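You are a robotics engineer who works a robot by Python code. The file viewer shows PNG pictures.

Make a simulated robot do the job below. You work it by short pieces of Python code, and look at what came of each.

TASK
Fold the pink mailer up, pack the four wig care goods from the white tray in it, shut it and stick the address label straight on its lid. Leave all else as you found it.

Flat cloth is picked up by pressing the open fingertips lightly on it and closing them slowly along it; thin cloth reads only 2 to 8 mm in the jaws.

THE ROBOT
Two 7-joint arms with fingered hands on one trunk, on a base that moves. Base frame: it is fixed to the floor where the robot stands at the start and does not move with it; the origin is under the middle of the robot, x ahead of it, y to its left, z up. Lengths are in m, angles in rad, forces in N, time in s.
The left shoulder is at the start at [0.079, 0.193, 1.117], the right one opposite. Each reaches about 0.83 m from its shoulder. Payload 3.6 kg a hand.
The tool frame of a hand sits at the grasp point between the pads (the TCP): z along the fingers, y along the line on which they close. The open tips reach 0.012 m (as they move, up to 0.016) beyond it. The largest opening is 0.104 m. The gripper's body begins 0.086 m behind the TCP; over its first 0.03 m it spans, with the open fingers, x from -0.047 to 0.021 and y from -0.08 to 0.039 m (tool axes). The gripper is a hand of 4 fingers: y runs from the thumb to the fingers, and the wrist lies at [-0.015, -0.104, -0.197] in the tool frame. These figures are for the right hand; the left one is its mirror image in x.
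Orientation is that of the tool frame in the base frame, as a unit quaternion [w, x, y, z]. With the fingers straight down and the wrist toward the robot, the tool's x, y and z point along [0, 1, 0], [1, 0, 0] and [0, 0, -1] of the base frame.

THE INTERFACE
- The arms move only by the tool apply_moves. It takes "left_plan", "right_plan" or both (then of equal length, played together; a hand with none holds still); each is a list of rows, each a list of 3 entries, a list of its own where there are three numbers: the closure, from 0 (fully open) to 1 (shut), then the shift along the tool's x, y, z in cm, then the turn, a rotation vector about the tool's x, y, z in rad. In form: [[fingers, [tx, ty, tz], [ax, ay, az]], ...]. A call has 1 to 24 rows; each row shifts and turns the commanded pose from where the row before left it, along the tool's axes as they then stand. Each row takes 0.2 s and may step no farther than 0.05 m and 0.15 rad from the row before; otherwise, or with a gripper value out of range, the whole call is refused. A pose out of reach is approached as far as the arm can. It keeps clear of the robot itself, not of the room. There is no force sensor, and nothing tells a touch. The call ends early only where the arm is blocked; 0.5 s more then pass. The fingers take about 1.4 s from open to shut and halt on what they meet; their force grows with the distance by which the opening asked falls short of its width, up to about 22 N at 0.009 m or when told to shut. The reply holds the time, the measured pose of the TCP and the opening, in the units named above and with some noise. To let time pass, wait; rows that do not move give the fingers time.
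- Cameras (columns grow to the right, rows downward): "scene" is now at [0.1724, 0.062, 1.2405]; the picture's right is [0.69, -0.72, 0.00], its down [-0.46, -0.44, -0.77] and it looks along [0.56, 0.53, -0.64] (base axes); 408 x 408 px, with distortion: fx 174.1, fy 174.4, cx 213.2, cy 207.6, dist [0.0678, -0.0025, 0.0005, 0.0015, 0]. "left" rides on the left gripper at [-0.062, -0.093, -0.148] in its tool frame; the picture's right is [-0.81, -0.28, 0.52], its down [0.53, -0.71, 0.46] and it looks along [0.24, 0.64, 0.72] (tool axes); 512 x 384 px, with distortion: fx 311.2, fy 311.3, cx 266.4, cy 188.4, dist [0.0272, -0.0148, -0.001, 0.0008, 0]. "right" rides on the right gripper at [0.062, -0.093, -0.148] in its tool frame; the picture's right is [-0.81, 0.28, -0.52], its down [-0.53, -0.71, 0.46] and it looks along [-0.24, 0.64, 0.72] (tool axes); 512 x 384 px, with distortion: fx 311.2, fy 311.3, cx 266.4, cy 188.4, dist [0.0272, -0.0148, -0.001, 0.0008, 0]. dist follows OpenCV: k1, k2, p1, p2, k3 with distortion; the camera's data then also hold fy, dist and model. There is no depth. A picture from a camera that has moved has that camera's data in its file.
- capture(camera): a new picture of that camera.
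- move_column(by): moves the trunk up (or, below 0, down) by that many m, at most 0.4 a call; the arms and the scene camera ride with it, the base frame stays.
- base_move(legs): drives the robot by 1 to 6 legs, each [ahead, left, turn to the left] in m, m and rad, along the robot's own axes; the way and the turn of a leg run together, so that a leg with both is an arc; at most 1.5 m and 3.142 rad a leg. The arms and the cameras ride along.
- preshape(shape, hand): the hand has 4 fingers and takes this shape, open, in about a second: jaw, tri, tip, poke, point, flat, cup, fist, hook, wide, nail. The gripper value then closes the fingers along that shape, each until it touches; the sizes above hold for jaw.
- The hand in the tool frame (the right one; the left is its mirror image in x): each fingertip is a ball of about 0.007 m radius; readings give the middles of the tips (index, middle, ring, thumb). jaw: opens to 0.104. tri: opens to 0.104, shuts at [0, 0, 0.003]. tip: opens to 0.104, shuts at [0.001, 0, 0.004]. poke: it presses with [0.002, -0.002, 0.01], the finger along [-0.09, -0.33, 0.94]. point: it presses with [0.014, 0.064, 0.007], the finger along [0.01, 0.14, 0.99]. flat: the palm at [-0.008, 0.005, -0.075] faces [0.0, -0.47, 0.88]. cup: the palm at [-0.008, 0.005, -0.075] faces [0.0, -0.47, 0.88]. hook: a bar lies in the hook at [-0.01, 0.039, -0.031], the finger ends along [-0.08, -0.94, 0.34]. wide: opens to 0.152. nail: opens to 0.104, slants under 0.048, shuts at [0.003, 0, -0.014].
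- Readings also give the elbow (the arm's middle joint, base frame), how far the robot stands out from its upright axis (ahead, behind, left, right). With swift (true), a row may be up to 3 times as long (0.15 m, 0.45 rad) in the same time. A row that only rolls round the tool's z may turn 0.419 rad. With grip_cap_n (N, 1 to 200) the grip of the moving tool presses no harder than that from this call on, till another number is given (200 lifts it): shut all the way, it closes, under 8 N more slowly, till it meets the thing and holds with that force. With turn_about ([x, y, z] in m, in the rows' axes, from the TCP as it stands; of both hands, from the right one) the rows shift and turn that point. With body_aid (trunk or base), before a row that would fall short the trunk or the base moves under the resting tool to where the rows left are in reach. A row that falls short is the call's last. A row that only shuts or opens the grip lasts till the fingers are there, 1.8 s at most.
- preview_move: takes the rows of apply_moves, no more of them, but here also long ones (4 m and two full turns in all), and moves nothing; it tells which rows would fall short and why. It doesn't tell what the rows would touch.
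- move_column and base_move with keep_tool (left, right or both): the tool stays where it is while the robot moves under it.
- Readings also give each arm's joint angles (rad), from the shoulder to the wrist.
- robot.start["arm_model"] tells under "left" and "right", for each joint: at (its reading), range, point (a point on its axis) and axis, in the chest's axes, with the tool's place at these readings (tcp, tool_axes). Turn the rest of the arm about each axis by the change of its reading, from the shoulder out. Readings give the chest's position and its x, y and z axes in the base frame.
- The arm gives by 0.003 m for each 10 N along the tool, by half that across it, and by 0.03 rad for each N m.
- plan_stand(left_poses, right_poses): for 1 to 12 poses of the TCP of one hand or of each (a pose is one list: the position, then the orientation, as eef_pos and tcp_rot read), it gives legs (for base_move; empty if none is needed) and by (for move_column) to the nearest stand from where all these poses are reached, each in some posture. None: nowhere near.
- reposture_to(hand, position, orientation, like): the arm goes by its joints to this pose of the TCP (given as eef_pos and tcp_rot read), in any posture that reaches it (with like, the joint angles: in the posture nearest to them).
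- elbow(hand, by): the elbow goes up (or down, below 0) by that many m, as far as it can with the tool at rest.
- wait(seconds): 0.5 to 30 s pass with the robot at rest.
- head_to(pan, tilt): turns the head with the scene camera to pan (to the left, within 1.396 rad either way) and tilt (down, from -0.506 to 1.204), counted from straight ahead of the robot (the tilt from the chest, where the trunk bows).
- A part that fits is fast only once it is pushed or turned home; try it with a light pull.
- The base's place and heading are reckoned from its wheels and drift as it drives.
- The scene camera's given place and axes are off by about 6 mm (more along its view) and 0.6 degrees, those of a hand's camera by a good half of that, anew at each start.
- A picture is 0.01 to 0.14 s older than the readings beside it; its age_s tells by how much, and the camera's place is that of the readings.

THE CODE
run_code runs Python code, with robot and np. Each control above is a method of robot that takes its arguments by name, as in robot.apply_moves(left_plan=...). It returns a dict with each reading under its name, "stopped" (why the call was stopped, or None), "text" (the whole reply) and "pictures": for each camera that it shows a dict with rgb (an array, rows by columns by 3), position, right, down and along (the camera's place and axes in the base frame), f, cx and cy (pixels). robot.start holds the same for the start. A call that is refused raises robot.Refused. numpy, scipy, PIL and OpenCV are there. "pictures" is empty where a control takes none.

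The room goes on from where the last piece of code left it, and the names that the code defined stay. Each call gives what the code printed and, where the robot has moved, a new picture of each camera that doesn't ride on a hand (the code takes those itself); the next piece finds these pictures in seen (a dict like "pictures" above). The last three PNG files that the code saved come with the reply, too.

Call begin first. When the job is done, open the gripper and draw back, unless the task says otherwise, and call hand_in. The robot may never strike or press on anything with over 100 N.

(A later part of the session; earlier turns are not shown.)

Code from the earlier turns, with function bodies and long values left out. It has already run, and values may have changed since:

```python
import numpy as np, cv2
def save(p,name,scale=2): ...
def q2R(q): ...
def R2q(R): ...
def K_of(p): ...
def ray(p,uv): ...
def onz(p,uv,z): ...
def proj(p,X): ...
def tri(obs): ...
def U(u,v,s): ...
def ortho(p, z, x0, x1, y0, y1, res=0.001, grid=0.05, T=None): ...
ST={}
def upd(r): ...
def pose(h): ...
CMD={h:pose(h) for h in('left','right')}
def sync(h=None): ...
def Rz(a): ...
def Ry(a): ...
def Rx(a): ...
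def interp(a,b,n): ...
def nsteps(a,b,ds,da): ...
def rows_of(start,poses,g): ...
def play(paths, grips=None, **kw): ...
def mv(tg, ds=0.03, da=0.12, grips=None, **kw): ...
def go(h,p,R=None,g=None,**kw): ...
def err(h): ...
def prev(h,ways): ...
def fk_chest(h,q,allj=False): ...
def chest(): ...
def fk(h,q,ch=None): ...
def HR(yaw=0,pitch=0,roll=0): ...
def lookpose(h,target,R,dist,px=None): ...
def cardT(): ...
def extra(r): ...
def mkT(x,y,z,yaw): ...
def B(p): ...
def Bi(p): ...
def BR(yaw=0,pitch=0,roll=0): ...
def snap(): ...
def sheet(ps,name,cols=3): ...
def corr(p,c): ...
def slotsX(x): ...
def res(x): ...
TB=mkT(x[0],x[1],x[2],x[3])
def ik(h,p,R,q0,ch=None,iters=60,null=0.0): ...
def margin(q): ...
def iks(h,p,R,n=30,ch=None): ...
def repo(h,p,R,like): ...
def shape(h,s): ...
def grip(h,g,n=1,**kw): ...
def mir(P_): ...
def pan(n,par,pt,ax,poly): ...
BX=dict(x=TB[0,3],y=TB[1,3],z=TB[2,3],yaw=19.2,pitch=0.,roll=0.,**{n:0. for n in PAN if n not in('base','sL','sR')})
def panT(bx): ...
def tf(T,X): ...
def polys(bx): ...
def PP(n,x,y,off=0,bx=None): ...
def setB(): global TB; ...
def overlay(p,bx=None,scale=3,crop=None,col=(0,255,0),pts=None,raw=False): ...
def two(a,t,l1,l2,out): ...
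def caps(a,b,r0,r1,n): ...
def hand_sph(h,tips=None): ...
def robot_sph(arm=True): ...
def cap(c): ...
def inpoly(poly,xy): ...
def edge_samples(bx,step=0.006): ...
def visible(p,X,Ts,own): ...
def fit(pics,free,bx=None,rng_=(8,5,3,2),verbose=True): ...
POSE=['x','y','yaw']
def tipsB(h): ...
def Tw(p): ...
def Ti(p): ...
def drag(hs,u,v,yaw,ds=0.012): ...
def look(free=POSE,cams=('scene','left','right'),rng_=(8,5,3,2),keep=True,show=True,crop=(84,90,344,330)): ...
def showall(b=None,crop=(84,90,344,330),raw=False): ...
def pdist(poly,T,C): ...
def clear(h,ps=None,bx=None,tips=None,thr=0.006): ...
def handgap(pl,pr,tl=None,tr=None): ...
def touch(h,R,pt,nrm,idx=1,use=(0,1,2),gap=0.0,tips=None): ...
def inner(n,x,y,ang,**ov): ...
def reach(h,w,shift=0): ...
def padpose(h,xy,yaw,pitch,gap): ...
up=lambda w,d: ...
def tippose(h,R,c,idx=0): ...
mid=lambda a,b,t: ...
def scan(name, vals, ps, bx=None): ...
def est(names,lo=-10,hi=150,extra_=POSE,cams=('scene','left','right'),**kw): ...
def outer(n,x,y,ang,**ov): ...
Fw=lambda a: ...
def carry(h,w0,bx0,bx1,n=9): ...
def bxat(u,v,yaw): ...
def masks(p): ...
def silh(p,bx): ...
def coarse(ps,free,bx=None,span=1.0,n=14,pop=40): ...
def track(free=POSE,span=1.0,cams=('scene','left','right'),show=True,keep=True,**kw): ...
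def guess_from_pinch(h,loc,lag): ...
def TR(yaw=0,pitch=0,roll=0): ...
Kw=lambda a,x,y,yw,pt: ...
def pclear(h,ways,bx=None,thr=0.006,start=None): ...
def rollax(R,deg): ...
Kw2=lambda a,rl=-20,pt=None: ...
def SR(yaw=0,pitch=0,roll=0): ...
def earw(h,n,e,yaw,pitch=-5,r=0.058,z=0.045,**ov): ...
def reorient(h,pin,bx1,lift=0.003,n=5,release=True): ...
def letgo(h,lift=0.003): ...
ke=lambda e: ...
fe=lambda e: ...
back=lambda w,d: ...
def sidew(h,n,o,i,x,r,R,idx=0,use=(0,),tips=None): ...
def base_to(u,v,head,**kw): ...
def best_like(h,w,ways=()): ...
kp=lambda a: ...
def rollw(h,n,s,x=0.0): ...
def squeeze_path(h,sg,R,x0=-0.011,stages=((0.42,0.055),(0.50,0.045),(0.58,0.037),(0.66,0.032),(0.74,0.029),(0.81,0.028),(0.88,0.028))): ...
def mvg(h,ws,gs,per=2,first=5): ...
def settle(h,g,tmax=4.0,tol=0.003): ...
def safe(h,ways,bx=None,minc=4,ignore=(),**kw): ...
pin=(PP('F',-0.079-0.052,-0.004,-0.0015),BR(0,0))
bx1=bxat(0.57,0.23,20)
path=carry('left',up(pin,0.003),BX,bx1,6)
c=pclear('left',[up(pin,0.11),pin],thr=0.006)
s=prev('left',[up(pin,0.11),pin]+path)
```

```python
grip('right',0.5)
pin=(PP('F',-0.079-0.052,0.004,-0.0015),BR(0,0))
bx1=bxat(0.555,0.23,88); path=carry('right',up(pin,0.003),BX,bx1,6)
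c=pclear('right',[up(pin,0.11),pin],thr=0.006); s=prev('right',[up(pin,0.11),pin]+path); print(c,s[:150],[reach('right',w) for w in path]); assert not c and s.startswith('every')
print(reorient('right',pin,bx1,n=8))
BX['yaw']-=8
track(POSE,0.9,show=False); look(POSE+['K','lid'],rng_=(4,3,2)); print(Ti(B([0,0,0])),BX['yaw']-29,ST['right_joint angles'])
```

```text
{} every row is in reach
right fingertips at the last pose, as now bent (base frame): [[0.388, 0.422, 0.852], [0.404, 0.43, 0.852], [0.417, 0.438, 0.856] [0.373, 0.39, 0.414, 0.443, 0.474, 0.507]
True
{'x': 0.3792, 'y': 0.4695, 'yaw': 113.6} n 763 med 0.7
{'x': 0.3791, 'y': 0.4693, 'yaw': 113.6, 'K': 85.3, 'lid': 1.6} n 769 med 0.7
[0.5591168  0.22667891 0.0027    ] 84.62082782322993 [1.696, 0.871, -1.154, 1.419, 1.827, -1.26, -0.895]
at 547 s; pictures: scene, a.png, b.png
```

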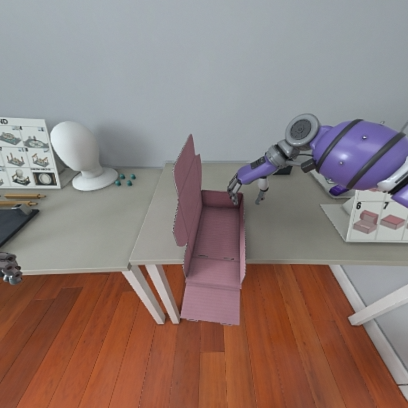

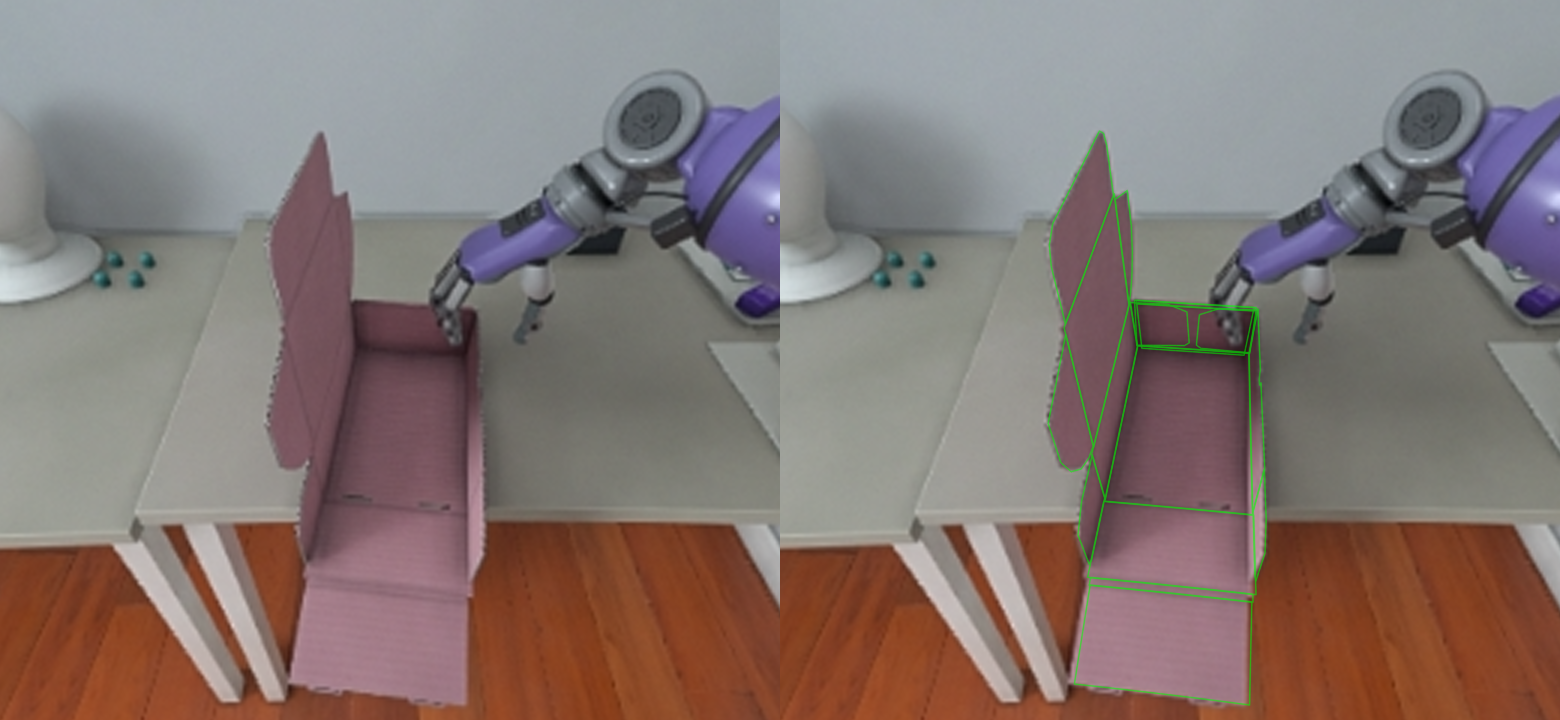

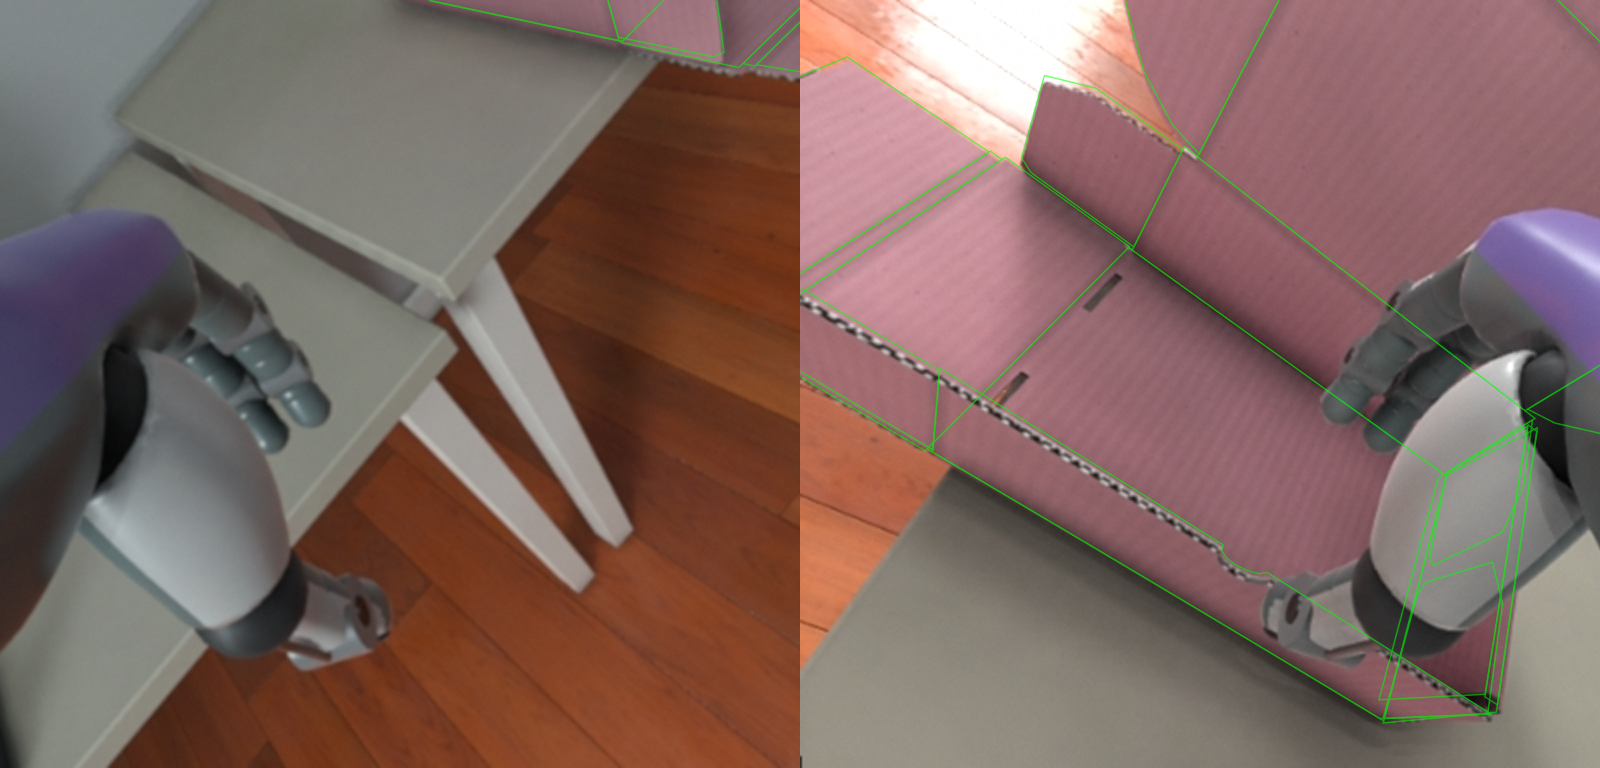

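```python
import inspect
look(None)
```

```text
at 548 s; pictures: scene, a.png, b.png
```

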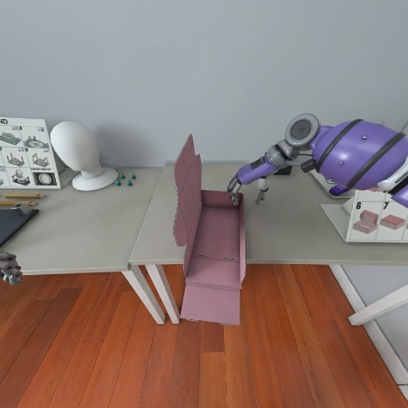

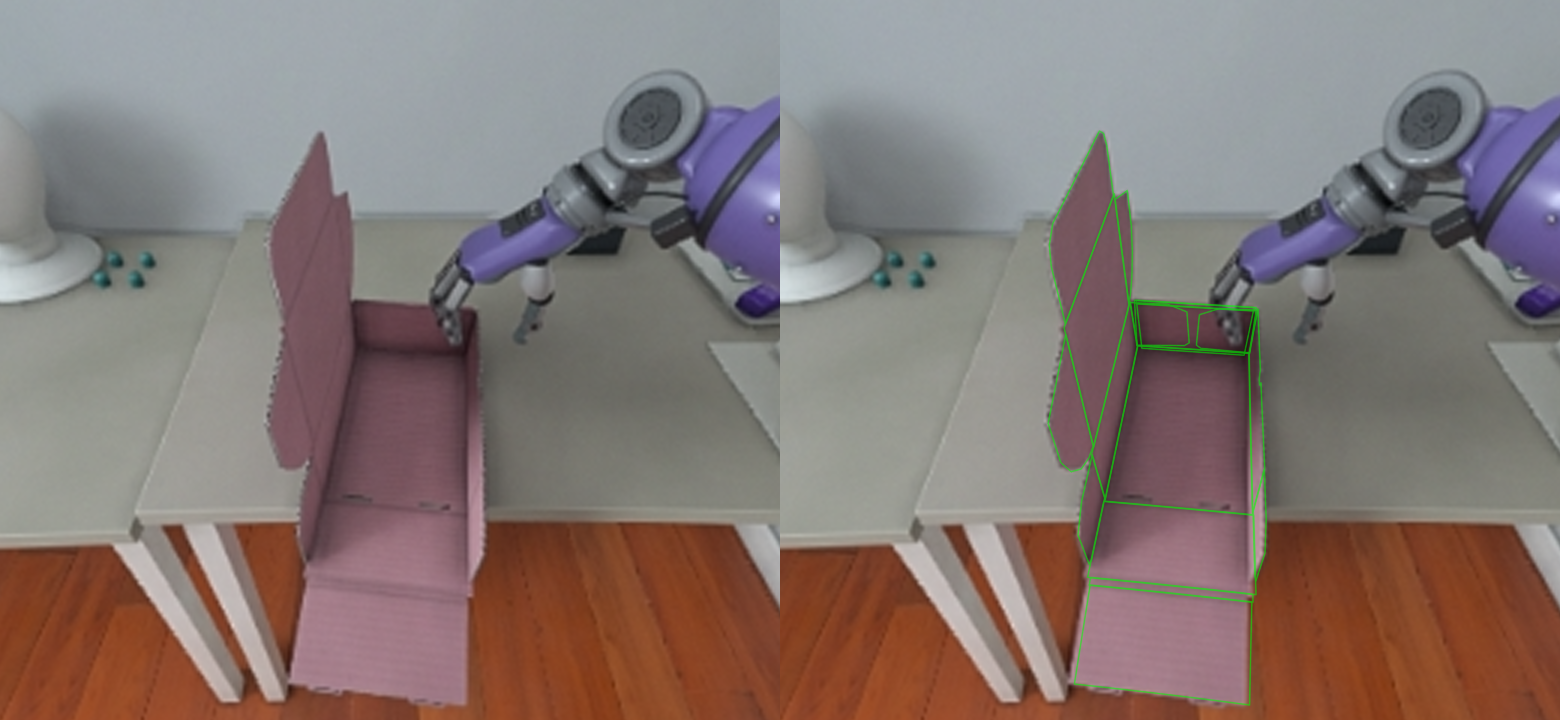

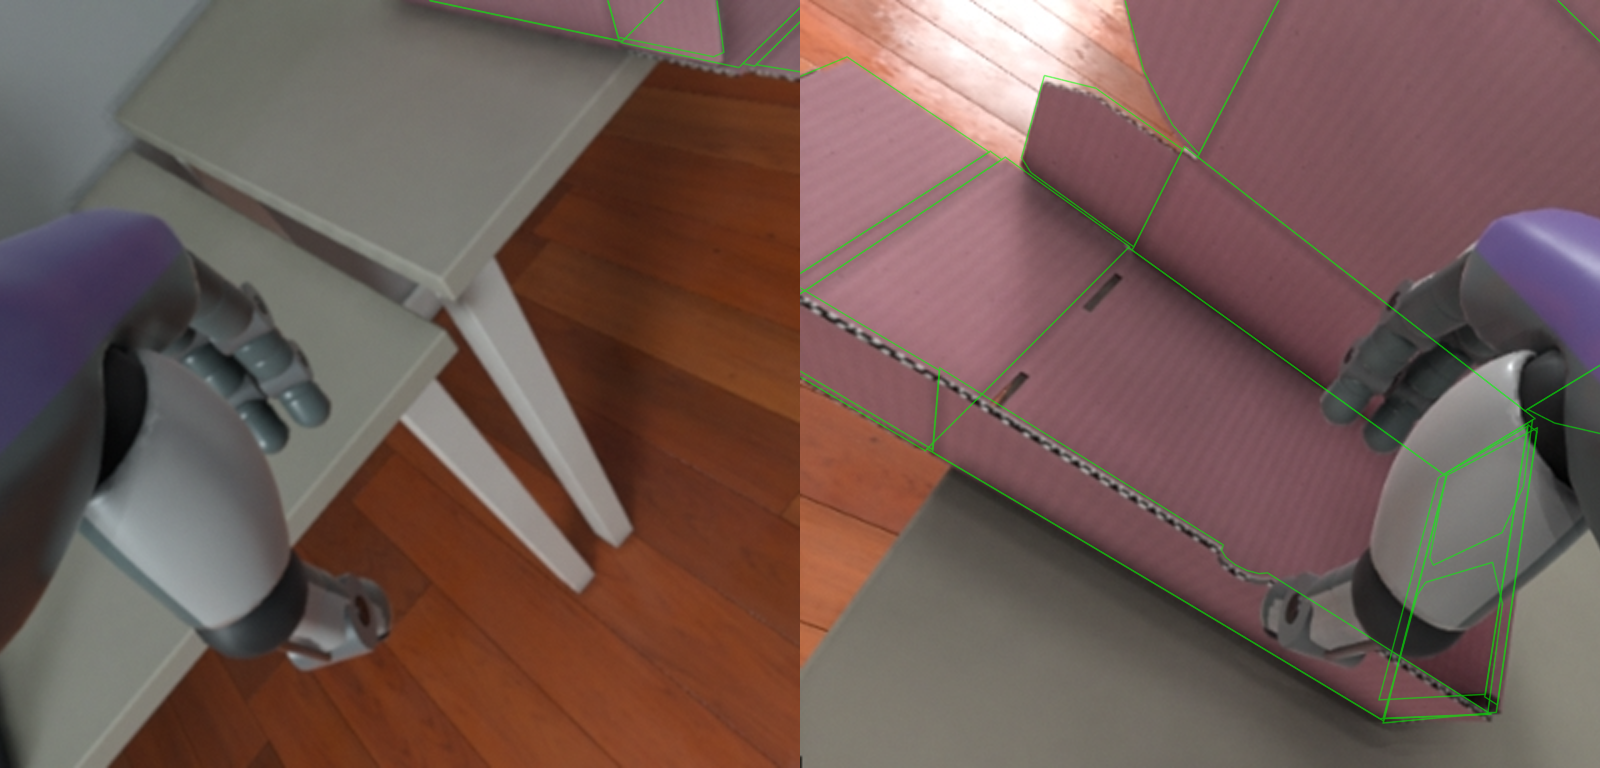

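```python
print(earw.__code__.co_filename, rollw.__code__.co_filename, squeeze_path.__code__.co_filename, letgo.__code__.co_filename, base_to.__code__.co_filename)
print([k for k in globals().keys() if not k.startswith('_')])
print(ST['robot x, y, heading'], ST['left_joint angles'], ST['right_joint angles'])
for h in('left','right'): print(h,Ti(pose(h)[0]),Bi(pose(h)[0]))
print(chest())
```

```text
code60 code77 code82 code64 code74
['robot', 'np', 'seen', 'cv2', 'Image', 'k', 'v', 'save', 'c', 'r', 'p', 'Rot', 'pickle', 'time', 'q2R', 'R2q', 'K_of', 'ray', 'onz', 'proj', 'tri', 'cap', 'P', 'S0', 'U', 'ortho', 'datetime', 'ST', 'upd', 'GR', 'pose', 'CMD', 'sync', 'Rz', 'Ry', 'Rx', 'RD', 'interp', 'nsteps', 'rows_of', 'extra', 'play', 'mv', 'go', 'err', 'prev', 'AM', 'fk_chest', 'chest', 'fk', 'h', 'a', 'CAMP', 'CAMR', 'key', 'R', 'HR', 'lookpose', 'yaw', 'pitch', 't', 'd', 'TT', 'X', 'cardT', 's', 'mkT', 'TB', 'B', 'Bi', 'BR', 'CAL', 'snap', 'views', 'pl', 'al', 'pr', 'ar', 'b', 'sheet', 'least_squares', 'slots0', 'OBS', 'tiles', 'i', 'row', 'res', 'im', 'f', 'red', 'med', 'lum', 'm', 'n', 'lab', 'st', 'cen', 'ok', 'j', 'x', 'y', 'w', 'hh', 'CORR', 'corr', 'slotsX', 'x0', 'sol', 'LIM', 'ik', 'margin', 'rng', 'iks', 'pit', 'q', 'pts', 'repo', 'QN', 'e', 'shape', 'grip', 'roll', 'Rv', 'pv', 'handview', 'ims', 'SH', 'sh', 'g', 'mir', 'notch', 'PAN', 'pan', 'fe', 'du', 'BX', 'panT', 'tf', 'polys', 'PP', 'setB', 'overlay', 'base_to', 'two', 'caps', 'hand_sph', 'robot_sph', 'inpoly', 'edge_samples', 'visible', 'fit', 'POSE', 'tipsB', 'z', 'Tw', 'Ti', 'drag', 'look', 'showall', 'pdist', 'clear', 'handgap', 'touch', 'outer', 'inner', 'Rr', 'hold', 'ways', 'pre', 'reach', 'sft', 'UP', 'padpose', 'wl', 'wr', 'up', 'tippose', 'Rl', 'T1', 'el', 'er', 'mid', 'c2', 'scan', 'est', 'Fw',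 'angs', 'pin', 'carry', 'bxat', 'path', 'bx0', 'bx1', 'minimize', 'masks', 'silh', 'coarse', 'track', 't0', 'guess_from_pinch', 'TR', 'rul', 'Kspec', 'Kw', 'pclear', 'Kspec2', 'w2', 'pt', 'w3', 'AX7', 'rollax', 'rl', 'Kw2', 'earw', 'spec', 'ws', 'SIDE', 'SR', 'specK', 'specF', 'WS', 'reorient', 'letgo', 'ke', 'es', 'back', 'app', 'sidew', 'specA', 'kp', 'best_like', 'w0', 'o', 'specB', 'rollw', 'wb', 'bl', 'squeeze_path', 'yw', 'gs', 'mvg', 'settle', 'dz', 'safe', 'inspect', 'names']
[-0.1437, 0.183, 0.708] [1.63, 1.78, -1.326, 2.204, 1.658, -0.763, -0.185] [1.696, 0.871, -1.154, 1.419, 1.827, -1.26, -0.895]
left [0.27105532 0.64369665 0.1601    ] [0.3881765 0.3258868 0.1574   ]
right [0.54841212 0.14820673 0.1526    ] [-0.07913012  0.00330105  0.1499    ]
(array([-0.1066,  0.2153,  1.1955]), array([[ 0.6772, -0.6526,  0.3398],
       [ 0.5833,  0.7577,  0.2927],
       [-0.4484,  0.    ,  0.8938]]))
at 548 s; pictures: none, as the robot has not moved
```

```python
SIDE=-90
back=lambda w,d:(w[0]+TB[:3,:3]@[0,d,0],w[1])
shape('left','point'); grip('right',0.0)
print(ST['left_fingertips'])
ke=lambda e:earw('left','keL',e,-np.interp(e,[0,30,60,90,110,128],[40,32,20,8,0,-4]),np.interp(e,[30,90],[25,30]),z=0.038)
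hold=(B([0.009,0.052,0.004]),BR(0,0))
es=(-22,0,30,60,90,110,127); ws=[ke(e) for e in es]
print('hold',reach('right',hold),pclear('right',[up(hold,0.13),(hold[0]+TB[:3,:3]@[-0.004,0,0.03],hold[1]),up(hold,0.012)],thr=0.012),prev('right',[up(hold,0.13),hold])[:200])
for e,w in zip(es,ws): print(e,reach('left',w),np.round(Ti(w[0]),3),clear('left',w,dict(BX,keL=max(e,0)),thr=0.012),handgap(w,hold),clear('right',up(hold,0.007),dict(BX,keL=max(e,0))))
print(pclear('left',ws[:1],thr=0.015)); print(prev('left',ws))
```

```text
[[-0.0136, 0.0627, -0.0002], [0.009, -0.0076, -0.0565], [0.0241, -0.0096, -0.0629], [-0.0176, 0.0315, -0.0275]]
hold 0.488 {'lid': ('f2', 12, 1), 'K': ('f2', 4, 2), 'base': ('f1', 6, 2), 'table': ('f1', 8, 2)} every row is in reach
right fingertips at the last pose, as now bent (base frame): [[0.3, 0.508, 0.803], [0.315, 0.516, 0.802], [0.33, 0.524, 0.806], [0.353, 0.402, 0.803]]
-22 0.374 [0.368 0.405 0.011] {} ('f0', 'f0', 105) {'base': ('f1', 1), 'K': ('f2', 4), 'table': ('f1', 3)}
0 0.361 [0.358 0.385 0.013] {'keL': ('f0', 3)} ('f0', 'f0', 106) {'base': ('f1', 1), 'K': ('f2', 4), 'table': ('f1', 3)}
30 0.332 [0.351 0.35  0.016] {'keL': ('f0', 3)} ('f0', 'f0', 100) {'base': ('f1', 1), 'K': ('f2', 4), 'table': ('f1', 3)}
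60 0.324 [0.359 0.315 0.015] {'keL': ('f0', 3)} ('f0', 'f0', 84) {'base': ('f1', 1), 'K': ('f2', 4), 'table': ('f1', 3)}
90 0.341 [0.38  0.289 0.014] {'keL': ('f0', 3)} ('f0', 'palm', 60) {'base': ('f1', 1), 'K': ('f2', 4), 'table': ('f1', 3)}
110 0.358 [0.397 0.28  0.014] {'keL': ('f0', 3)} ('f0', 'f0', 43) {'base': ('f1', 1), 'K': ('f2', 4), 'table': ('f1', 3)}
127 0.371 [0.413 0.281 0.013] {'keL': ('f0', 3), 'duL': ('palm', 9)} ('f0', 'f0', 28) {'base': ('f1', 1), 'K': ('f2', 4), 'table': ('f1', 3)}
{}
every row is in reach
left fingertips at the last pose, as now bent (base frame): [[0.28, 0.458, 0.845], [0.191, 0.438, 0.859], [0.178, 0.449, 0.863], [0.246, 0.436, 0.852]]
at 550 s; pictures: scene
```

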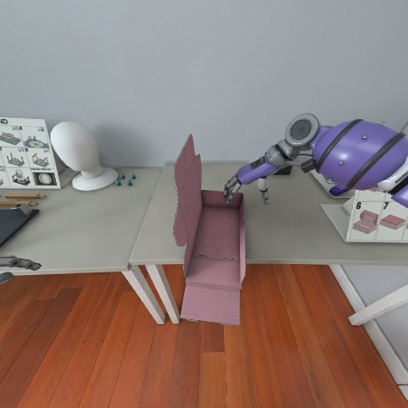

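```python
look(POSE+['K'],rng_=(4,3,2),show=False); print(Ti(B([0,0,0])),BX['yaw']-29,BX['K'])
hold=(B([0.008,0.052,0.004]),BR(0,0))
w0=ke(-22)
mv({'right':[up(hold,0.13),(hold[0]+TB[:3,:3]@[-0.004,0,0.03],hold[1]),up(hold,0.012)],'left':[w0]*3})
go('right',*hold,ds=0.006); print(err('right'),ST['left_joint angles'])
print(mv({'left':[ke(e) for e in(0,15,30,48)]},ds=0.005),err('left'),err('right'))
BX['keL']=40; track(POSE+['keL','K'],0.5); print(Ti(B([0,0,0])),BX['yaw']-29,BX['K'],BX['keL'])
```

```text
{'x': 0.3792, 'y': 0.4689, 'yaw': 113.5, 'K': 85.2} n 761 med 0.71
[0.55894699 0.22630222 0.0027    ] 84.4733895589944 85.18594844404893
(array([1.7, 0.6, 4.7]), array([1.4, 0.1, 0.3])) [1.244, 1.091, -1.468, 1.998, 0.883, -0.117, 0.091]
True (array([ 1.7, -0.2, -0.9]), array([-0.3,  0.2, -0.1])) (array([2.5, 0.5, 6. ]), array([ 1.5, -0. ,  0.3]))
{'x': 0.3755, 'y': 0.4709, 'yaw': 113.9, 'keL': 50.4, 'K': 86.0} n 566 med 0.37
[0.55673704 0.22980036 0.0027    ] 84.87813336126086 86.03701786964243 50.354277136855124
at 561 s; pictures: scene, a.png, b.png
```

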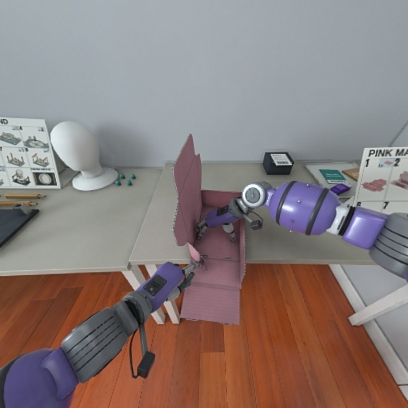

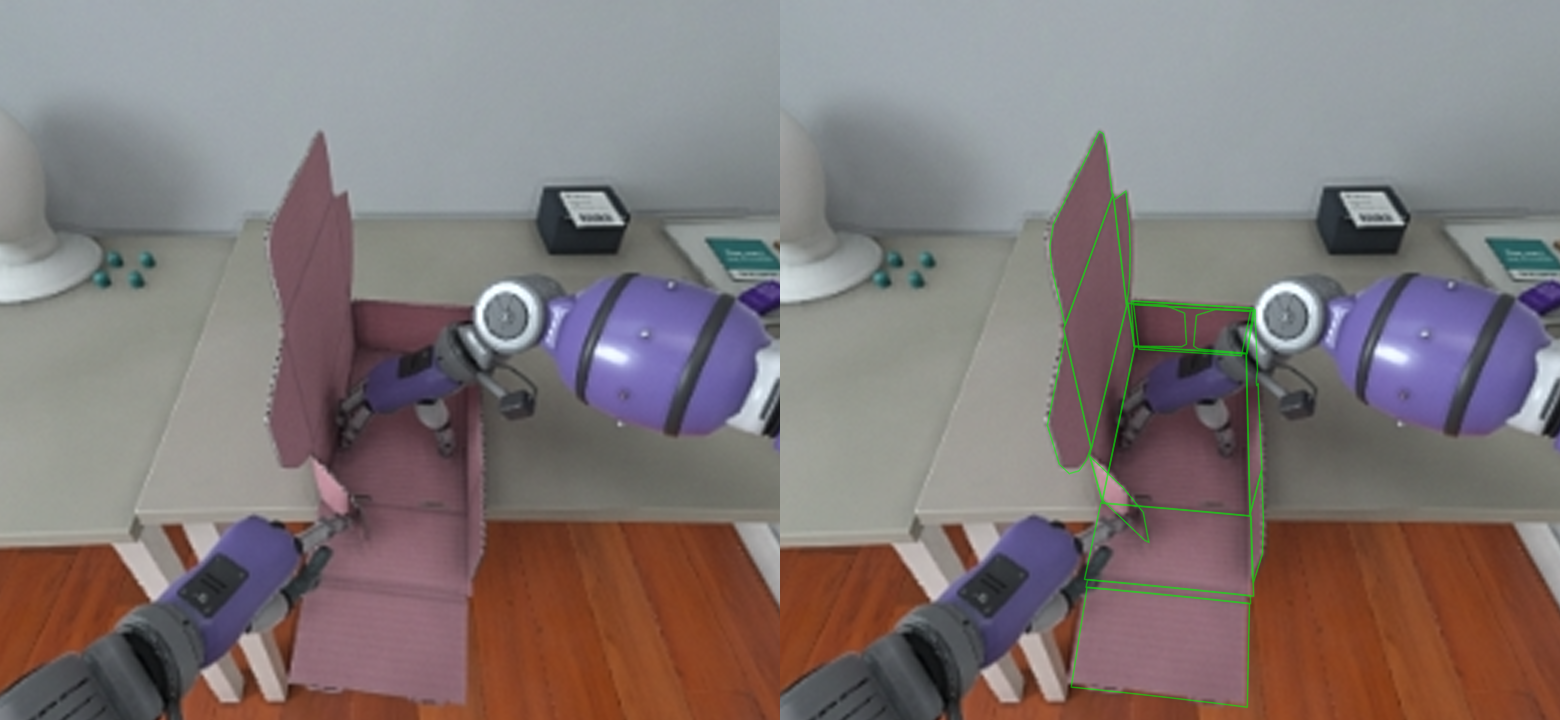

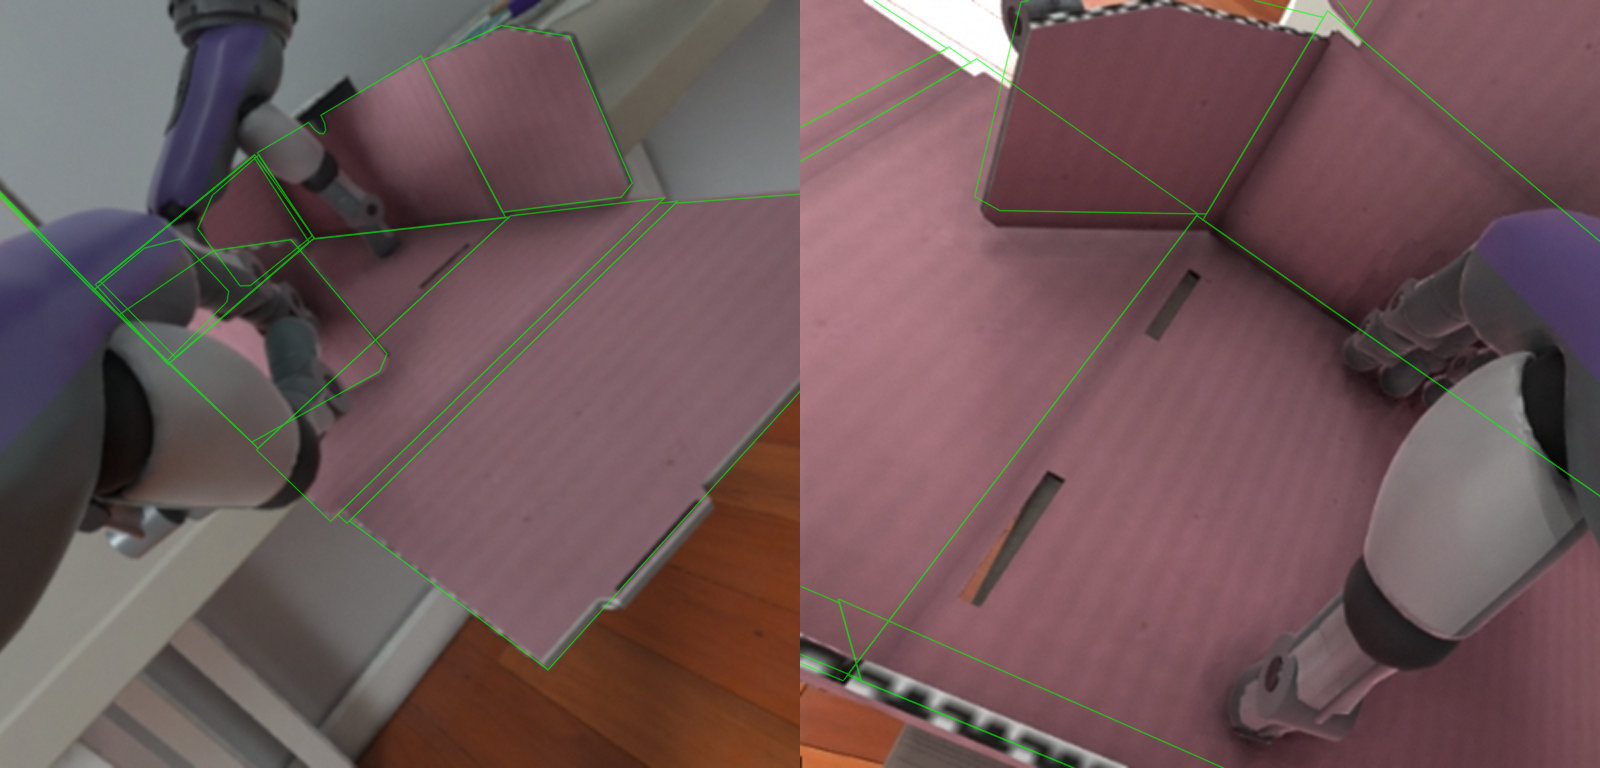

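```python
BX.update(x=0.3785,y=0.4693,yaw=113.6,K=85.5); setB()
s=prev('left',[ke(e) for e in(60,75,90,105,118,127)]); print(s[:100]); assert s.startswith('every')
print(mv({'left':[ke(e) for e in(60,75,90,105,118,127)]},ds=0.006),err('left'),err('right'),ST['left_joint angles'])
est(['keL'],100,135,extra_=[]); print(BX['keL'])
print(mv({'left':[ke(e) for e in(110,90,70,50)]},ds=0.012))
est(['keL'],65,115,extra_=POSE+['K']); print(Ti(B([0,0,0])),BX['yaw']-29,BX['K'],BX['keL'],ST['left_joint angles'])
```

```text
every row is in reach
left fingertips at the last pose, as now bent (base frame): [[0.279, 0.458, 0.
True (array([ 0.9, -1.8, -0.5]), array([-0.2,  0. , -0.3])) (array([1.7, 0.8, 5.9]), array([1.4, 0.2, 0.3])) [0.461, 0.202, -0.833, 2.021, -0.614, -0.942, 0.794]
{'keL': 124.9} n 464 med 0.6
124.94406901479861
True
{'x': 0.3768, 'y': 0.4703, 'yaw': 113.8, 'K': 85.7, 'keL': 90.8} n 584 med 0.39
[0.55759345 0.22865248 0.0027    ] 84.81348679210305 85.7133118016175 90.76268785384761 [0.623, 0.757, -0.918, 2.204, 0.024, -0.625, 0.618]
at 572 s; pictures: scene, a.png, b.png
```

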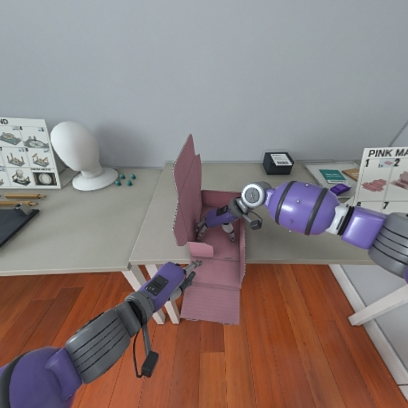

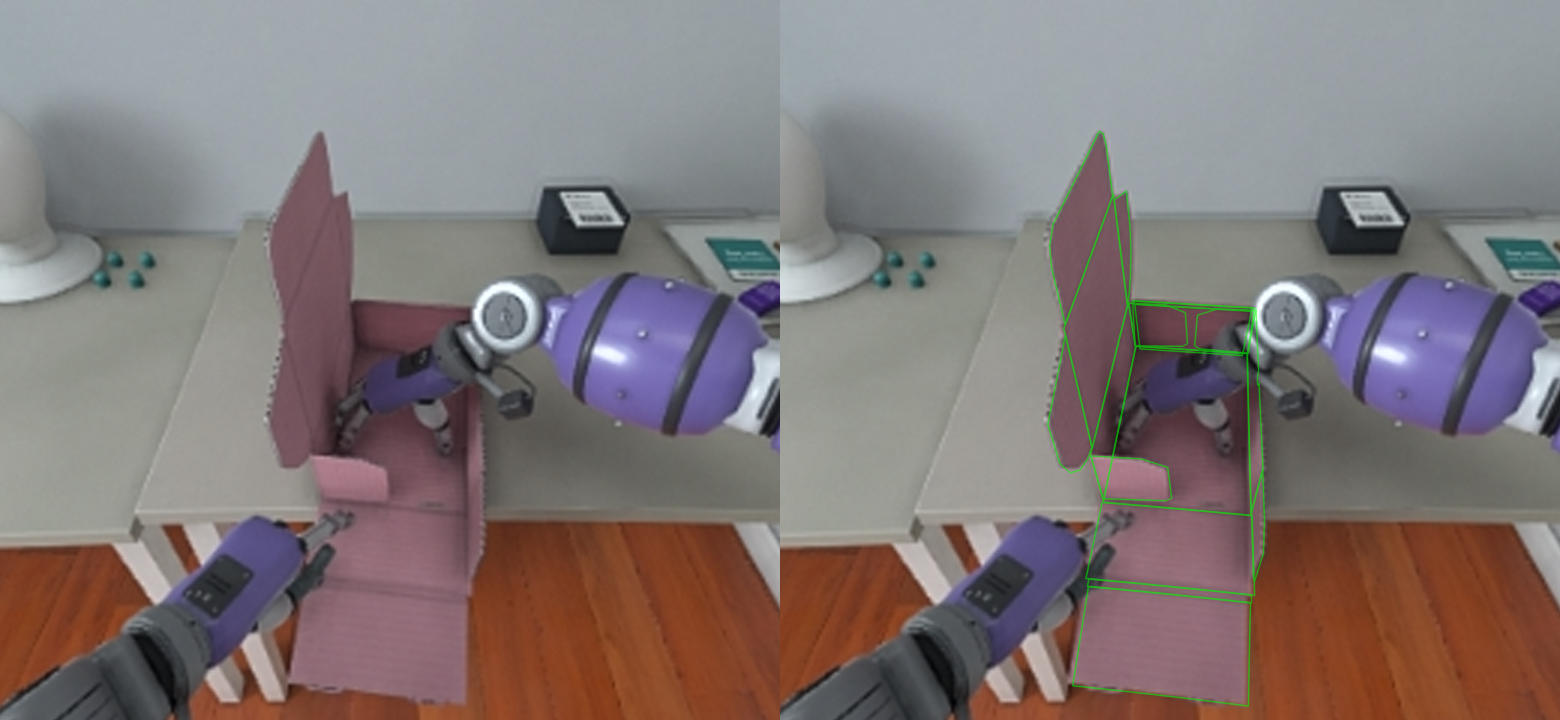

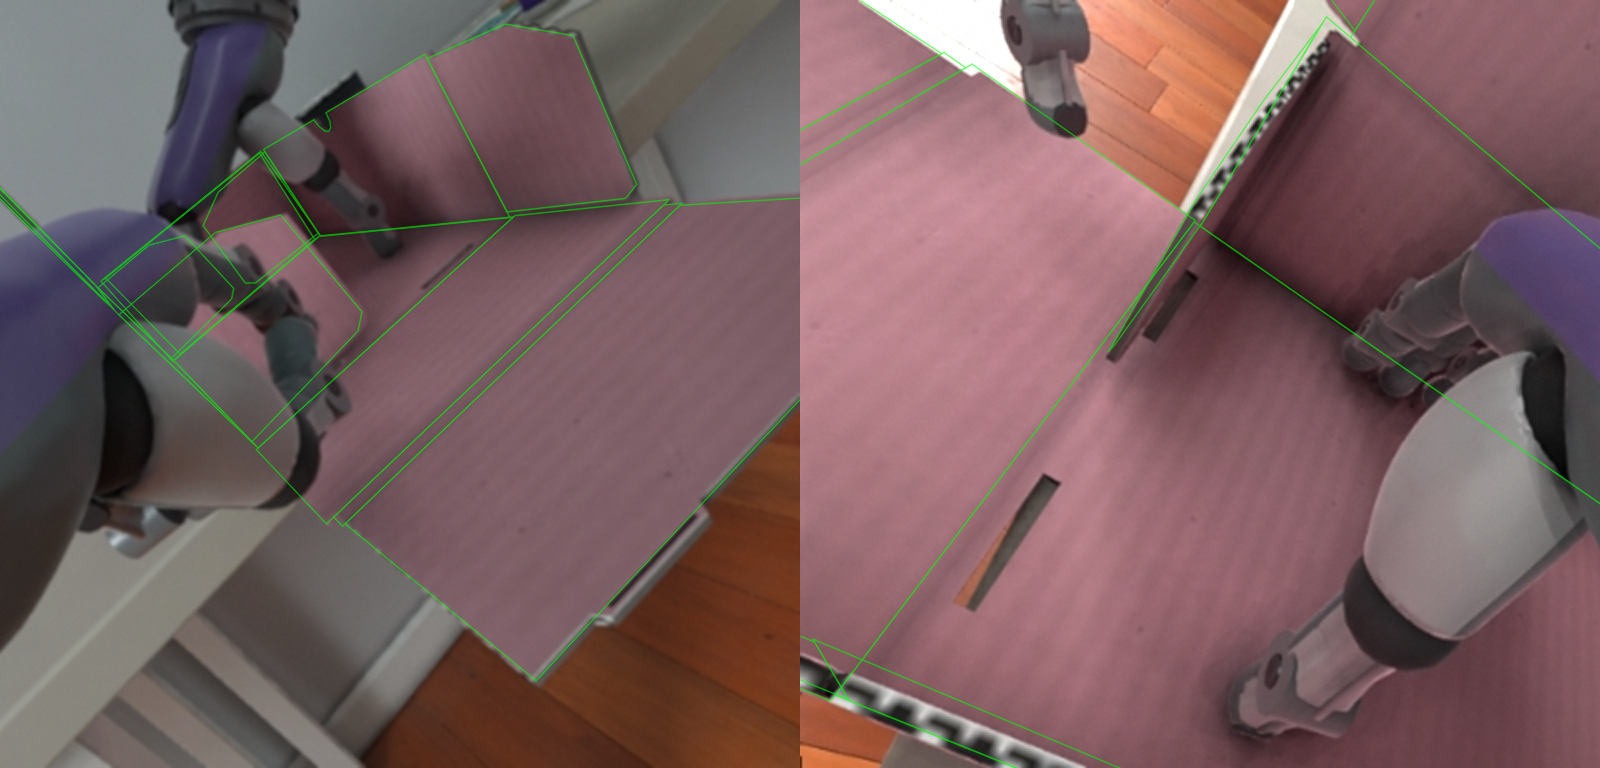

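```python
BX.update(keL=90,x=0.3778,y=0.4698,yaw=113.7); setB()
hold=(B([-0.010,0.045,0.004]),BR(0,0))
fe=lambda e:earw('left','feL',e,-np.interp(e,[0,30,60,90,110,128],[-3,-3,0,8,14,18]),np.interp(e,[0,30,90],[10,12,22]),z=0.042)
es=(-25,0,30,60,90,110,127); ws=[fe(e) for e in es]
for e,w in zip(es,ws): print(e,reach('left',w),clear('left',w,dict(BX,feL=max(e,0)),thr=0.012),handgap(w,hold),clear('right',up(hold,0.007),dict(BX,feL=max(e,0))))
app=[back(CMD['left'],0.05),back(ws[0],0.06),ws[0]]
print(pclear('left',app,thr=0.012),[reach('left',w) for w in app])
print(prev('left',app+ws))
```

```text
-25 0.372 {} ('f0', 'cam', 70) {'base': ('f1', 0), 'table': ('f1', 3)}
0 0.351 {'feL': ('f0', 2)} ('f0', 'cam', 79) {'base': ('f1', 0), 'table': ('f1', 3)}
30 0.334 {'feL': ('f0', 3)} ('f0', 'cam', 87) {'base': ('f1', 0), 'table': ('f1', 3)}
60 0.329 {'feL': ('f0', 3)} ('f0', 'cam', 92) {'base': ('f1', 0), 'table': ('f1', 3)}
90 0.338 {'feL': ('f0', 3)} ('f0', 'th', 72) {'base': ('f1', 0), 'table': ('f1', 3)}
110 0.351 {'feL': ('f0', 3)} ('f0', 'th', 53) {'base': ('f1', 0), 'table': ('f1', 3)}
127 0.366 {'feL': ('f0', 3), 'keL': ('f2', 10)} ('f0', 'th', 37) {'base': ('f1', 0), 'table': ('f1', 3)}
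{} [0.292, 0.341, 0.372]
every row is in reach
left fingertips at the last pose, as now bent (base frame): [[0.302, 0.405, 0.847], [0.215, 0.42, 0.874], [0.208, 0.435, 0.878], [0.264, 0.398, 0.86]]
at 574 s; pictures: scene
```

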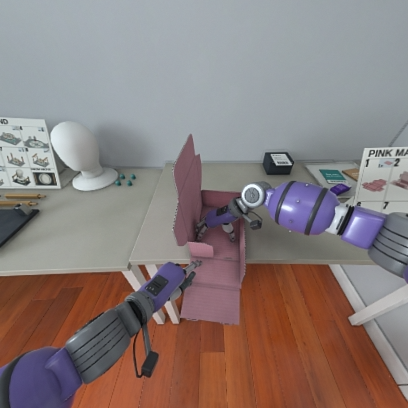

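```python
mv({'right':[up(CMD['right'],0.016),up(hold,0.016),hold]},ds=0.008); print(err('right'))
print(mv({'left':app},ds=0.025),ST['left_joint angles'])
s=prev('left',[fe(e) for e in(0,15,30,45,60,75,90,105,118,127)]); assert s.startswith('every'),s
print(mv({'left':[fe(e) for e in(0,15,30,45,60,75,90,105,118,127)]},ds=0.006),err('left'),err('right'))
BX['feL']=120; est(['feL'],100,135,extra_=[])
print(mv({'left':[fe(e) for e in(110,90,70,50)]},ds=0.012))
est(['feL'],65,115,extra_=POSE+['F','K','keL']); print(ST['left_joint angles'])
```

```text
(array([-0. ,  1.4,  5.3]), array([ 1.3,  0.1, -0. ]))
True [0.768, -0.026, -1.321, 2.005, -0.436, -1.695, 0.983]
True (array([-0.6,  1.6, -0.8]), array([0.1, 0.2, 0.1])) (array([-0.2,  4.2,  5.7]), array([1.5, 0.2, 0.1]))
{'feL': 128.4} n 505 med 0.44
True
{'x': 0.3777, 'y': 0.4705, 'yaw': 114.1, 'F': 87.7, 'K': 85.7, 'keL': 89.4, 'feL': 87.8} n 717 med 0.42
[0.78, 0.237, -1.283, 2.18, -0.405, -1.552, 0.986]
at 593 s; pictures: scene, a.png, b.png
```

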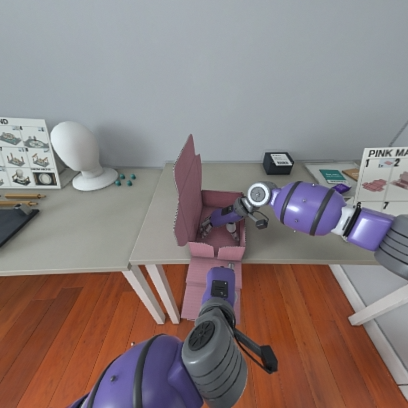

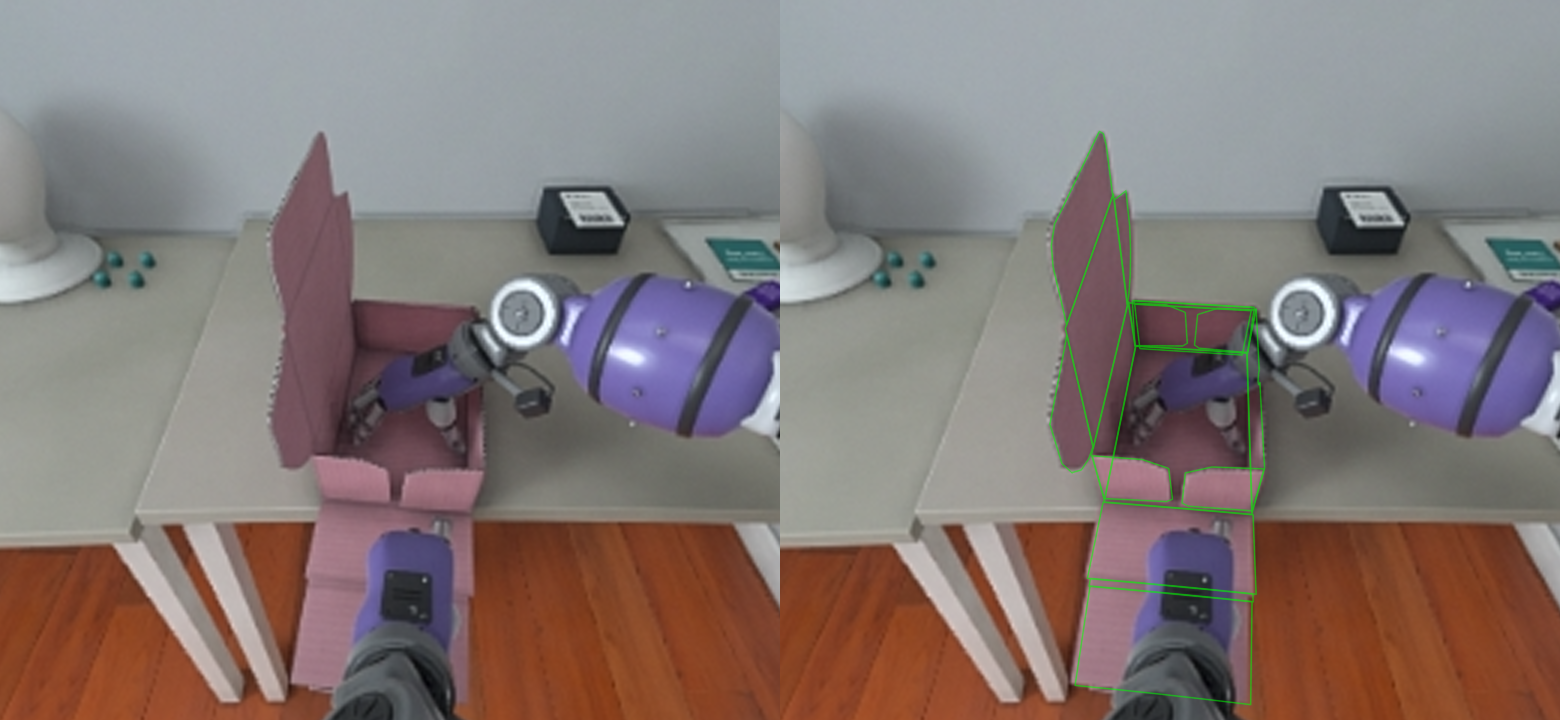

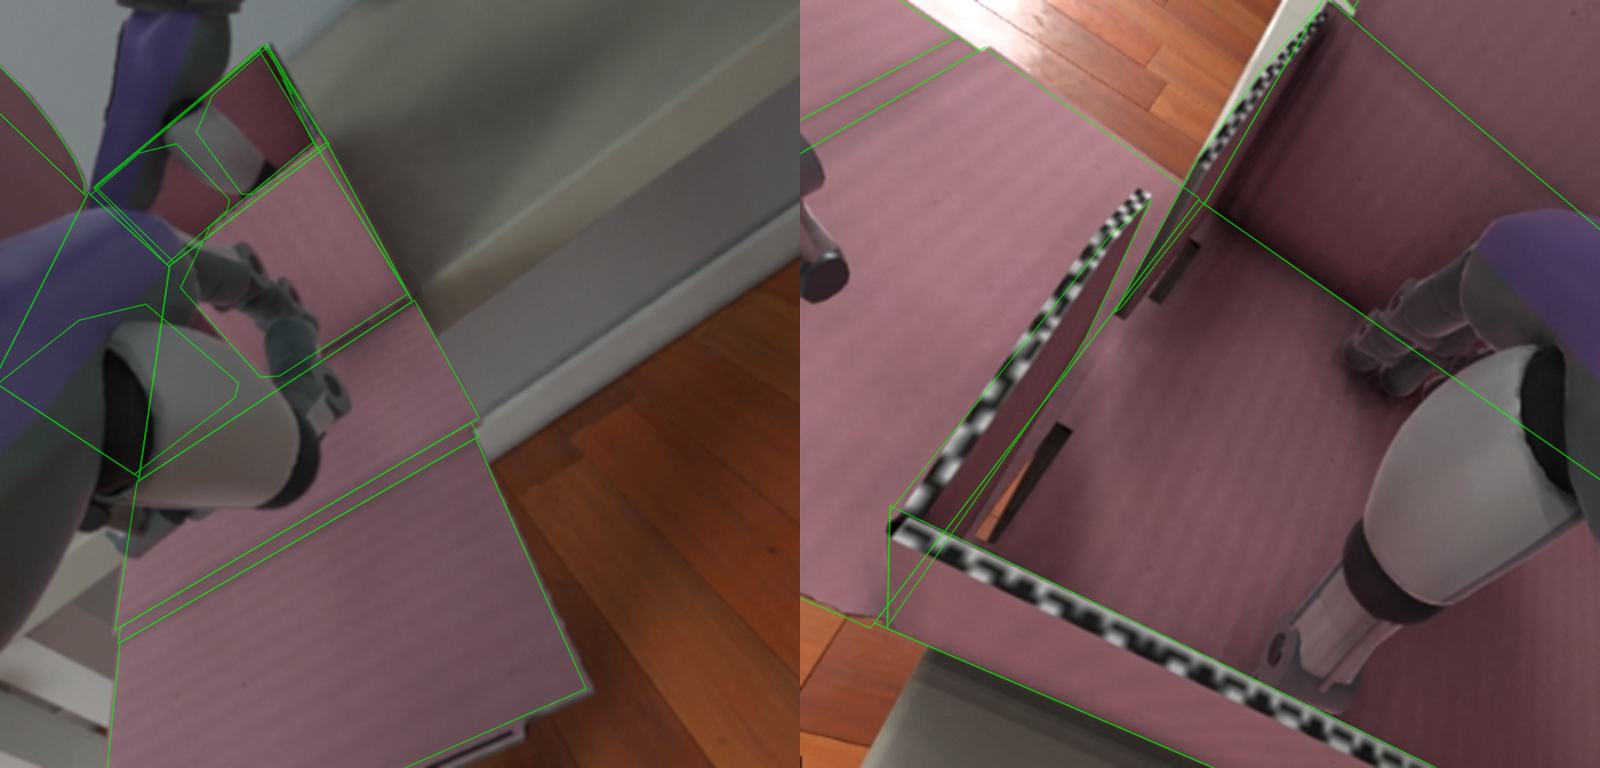

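```python
BX.update(keL=90,feL=88)
specA=[(-16,0,0.066,35,50),(0,0,0.066,35,50),(15,6,0.066,35,48),(30,10,0.064,32,45),(50,12,0.060,28,40),(70,14,0.058,25,35),(90,16,0.058,22,30)]
ws=[sidew('left','L',o,i,0.0,r,SR(-yw,pt)) for o,i,r,yw,pt in specA]
for s,w in zip(specA,ws):
    b=dict(BX,oL=max(s[0],0),iL=s[1]); print(s[0],reach('left',w),np.round(Ti(w[0]),3),clear('left',w,b,thr=0.012),handgap(w,CMD['right']),clear('right',up(CMD['right'],0.007),b,thr=0.015))
M=TB[:3,:3]
app=[(CMD['left'][0]+M@[0.13,0.06,0.0],SR(-25,25)),(ws[0][0]+M@[0.085,0.04,0.095],SR(-35,40)),(ws[0][0]+M@[0.085,0.05,0.0],ws[0][1]),(ws[0][0]+M@[0.0,0.03,0.0],ws[0][1]),ws[0]]
print(pclear('left',app,thr=0.015),[reach('left',w) for w in app])
print(prev('left',app+ws))
```

```text
-16 0.452 [ 0.268  0.287 -0.097] {} ('f0', 'f0', 216) {'base': ('f1', 0), 'F': ('th', 2), 'table': ('f1', 3)}
0 0.409 [ 0.259  0.288 -0.055] {'iL': ('f0', -7)} ('f0', 'f0', 218) {'base': ('f1', 0), 'F': ('th', 2), 'table': ('f1', 3)}
15 0.356 [ 0.262  0.289 -0.006] {'iL': ('f0', -3)} ('f0', 'cam', 198) {'base': ('f1', 0), 'F': ('th', 2), 'table': ('f1', 3)}
30 0.31 [0.277 0.287 0.037] {'iL': ('f0', 1)} ('f0', 'cam', 165) {'base': ('f1', 0), 'F': ('th', 2), 'table': ('f1', 3)}
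50 0.272 [0.309 0.284 0.079] {'iL': ('f0', 3)} ('f0', 'cam', 125) {'base': ('f1', 0), 'F': ('th', 2), 'table': ('f1', 3)}
70 0.269 [0.352 0.28  0.107] {'iL': ('f0', 3)} ('f0', 'cam', 92) {'base': ('f1', 0), 'F': ('th', 2), 'table': ('f1', 3)}
90 0.296 [0.4   0.275 0.118] {'duL': ('palm', 2), 'iL': ('f0', 3)} ('f0', 'palm', 58) {'base': ('f1', 0), 'F': ('th', 2), 'iL': ('cam', 12), 'table': ('f1', 3)}
{'iL': ('f0', 14, 2)} [0.264, 0.33, 0.452, 0.445, 0.452]
every row is in reach
left fingertips at the last pose, as now bent (base frame): [[0.272, 0.423, 0.948], [0.183, 0.442, 0.964], [0.176, 0.458, 0.967], [0.231, 0.417, 0.956]]
at 593 s; pictures: scene
```

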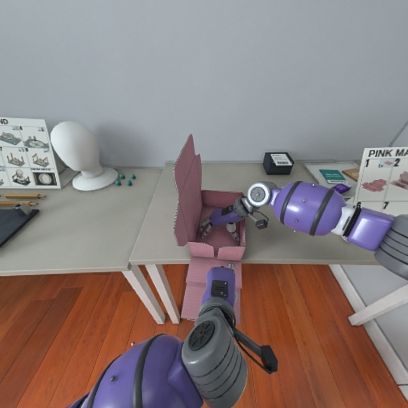

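```python
for x in(0,-0.012):
  for yw in(22,12,5):
    w=sidew('left','L',90,16,x,0.058,SR(-yw,30)); b=dict(BX,oL=90,iL=16)
    print(x,yw,reach('left',w),clear('left',w,b,thr=0.03),handgap(w,CMD['right']))
```

```text
0 22 0.296 {'duL': ('palm', 2), 'iL': ('f0', 3)} ('f0', 'palm', 58)
0 12 0.289 {'duL': ('palm', 18), 'iL': ('f0', 3)} ('f0', 'palm', 58)
0 5 0.292 {'duL': ('palm', 27), 'iL': ('f0', 3)} ('f0', 'palm', 58)
-0.012 22 0.298 {'duL': ('palm', 13), 'iL': ('f0', 3)} ('f0', 'palm', 54)
-0.012 12 0.292 {'duL': ('palm', 29), 'iL': ('f0', 3)} ('f0', 'palm', 54)
-0.012 5 0.296 {'iL': ('f0', 3)} ('f0', 'palm', 54)
at 593 s; pictures: none, as the robot has not moved
```

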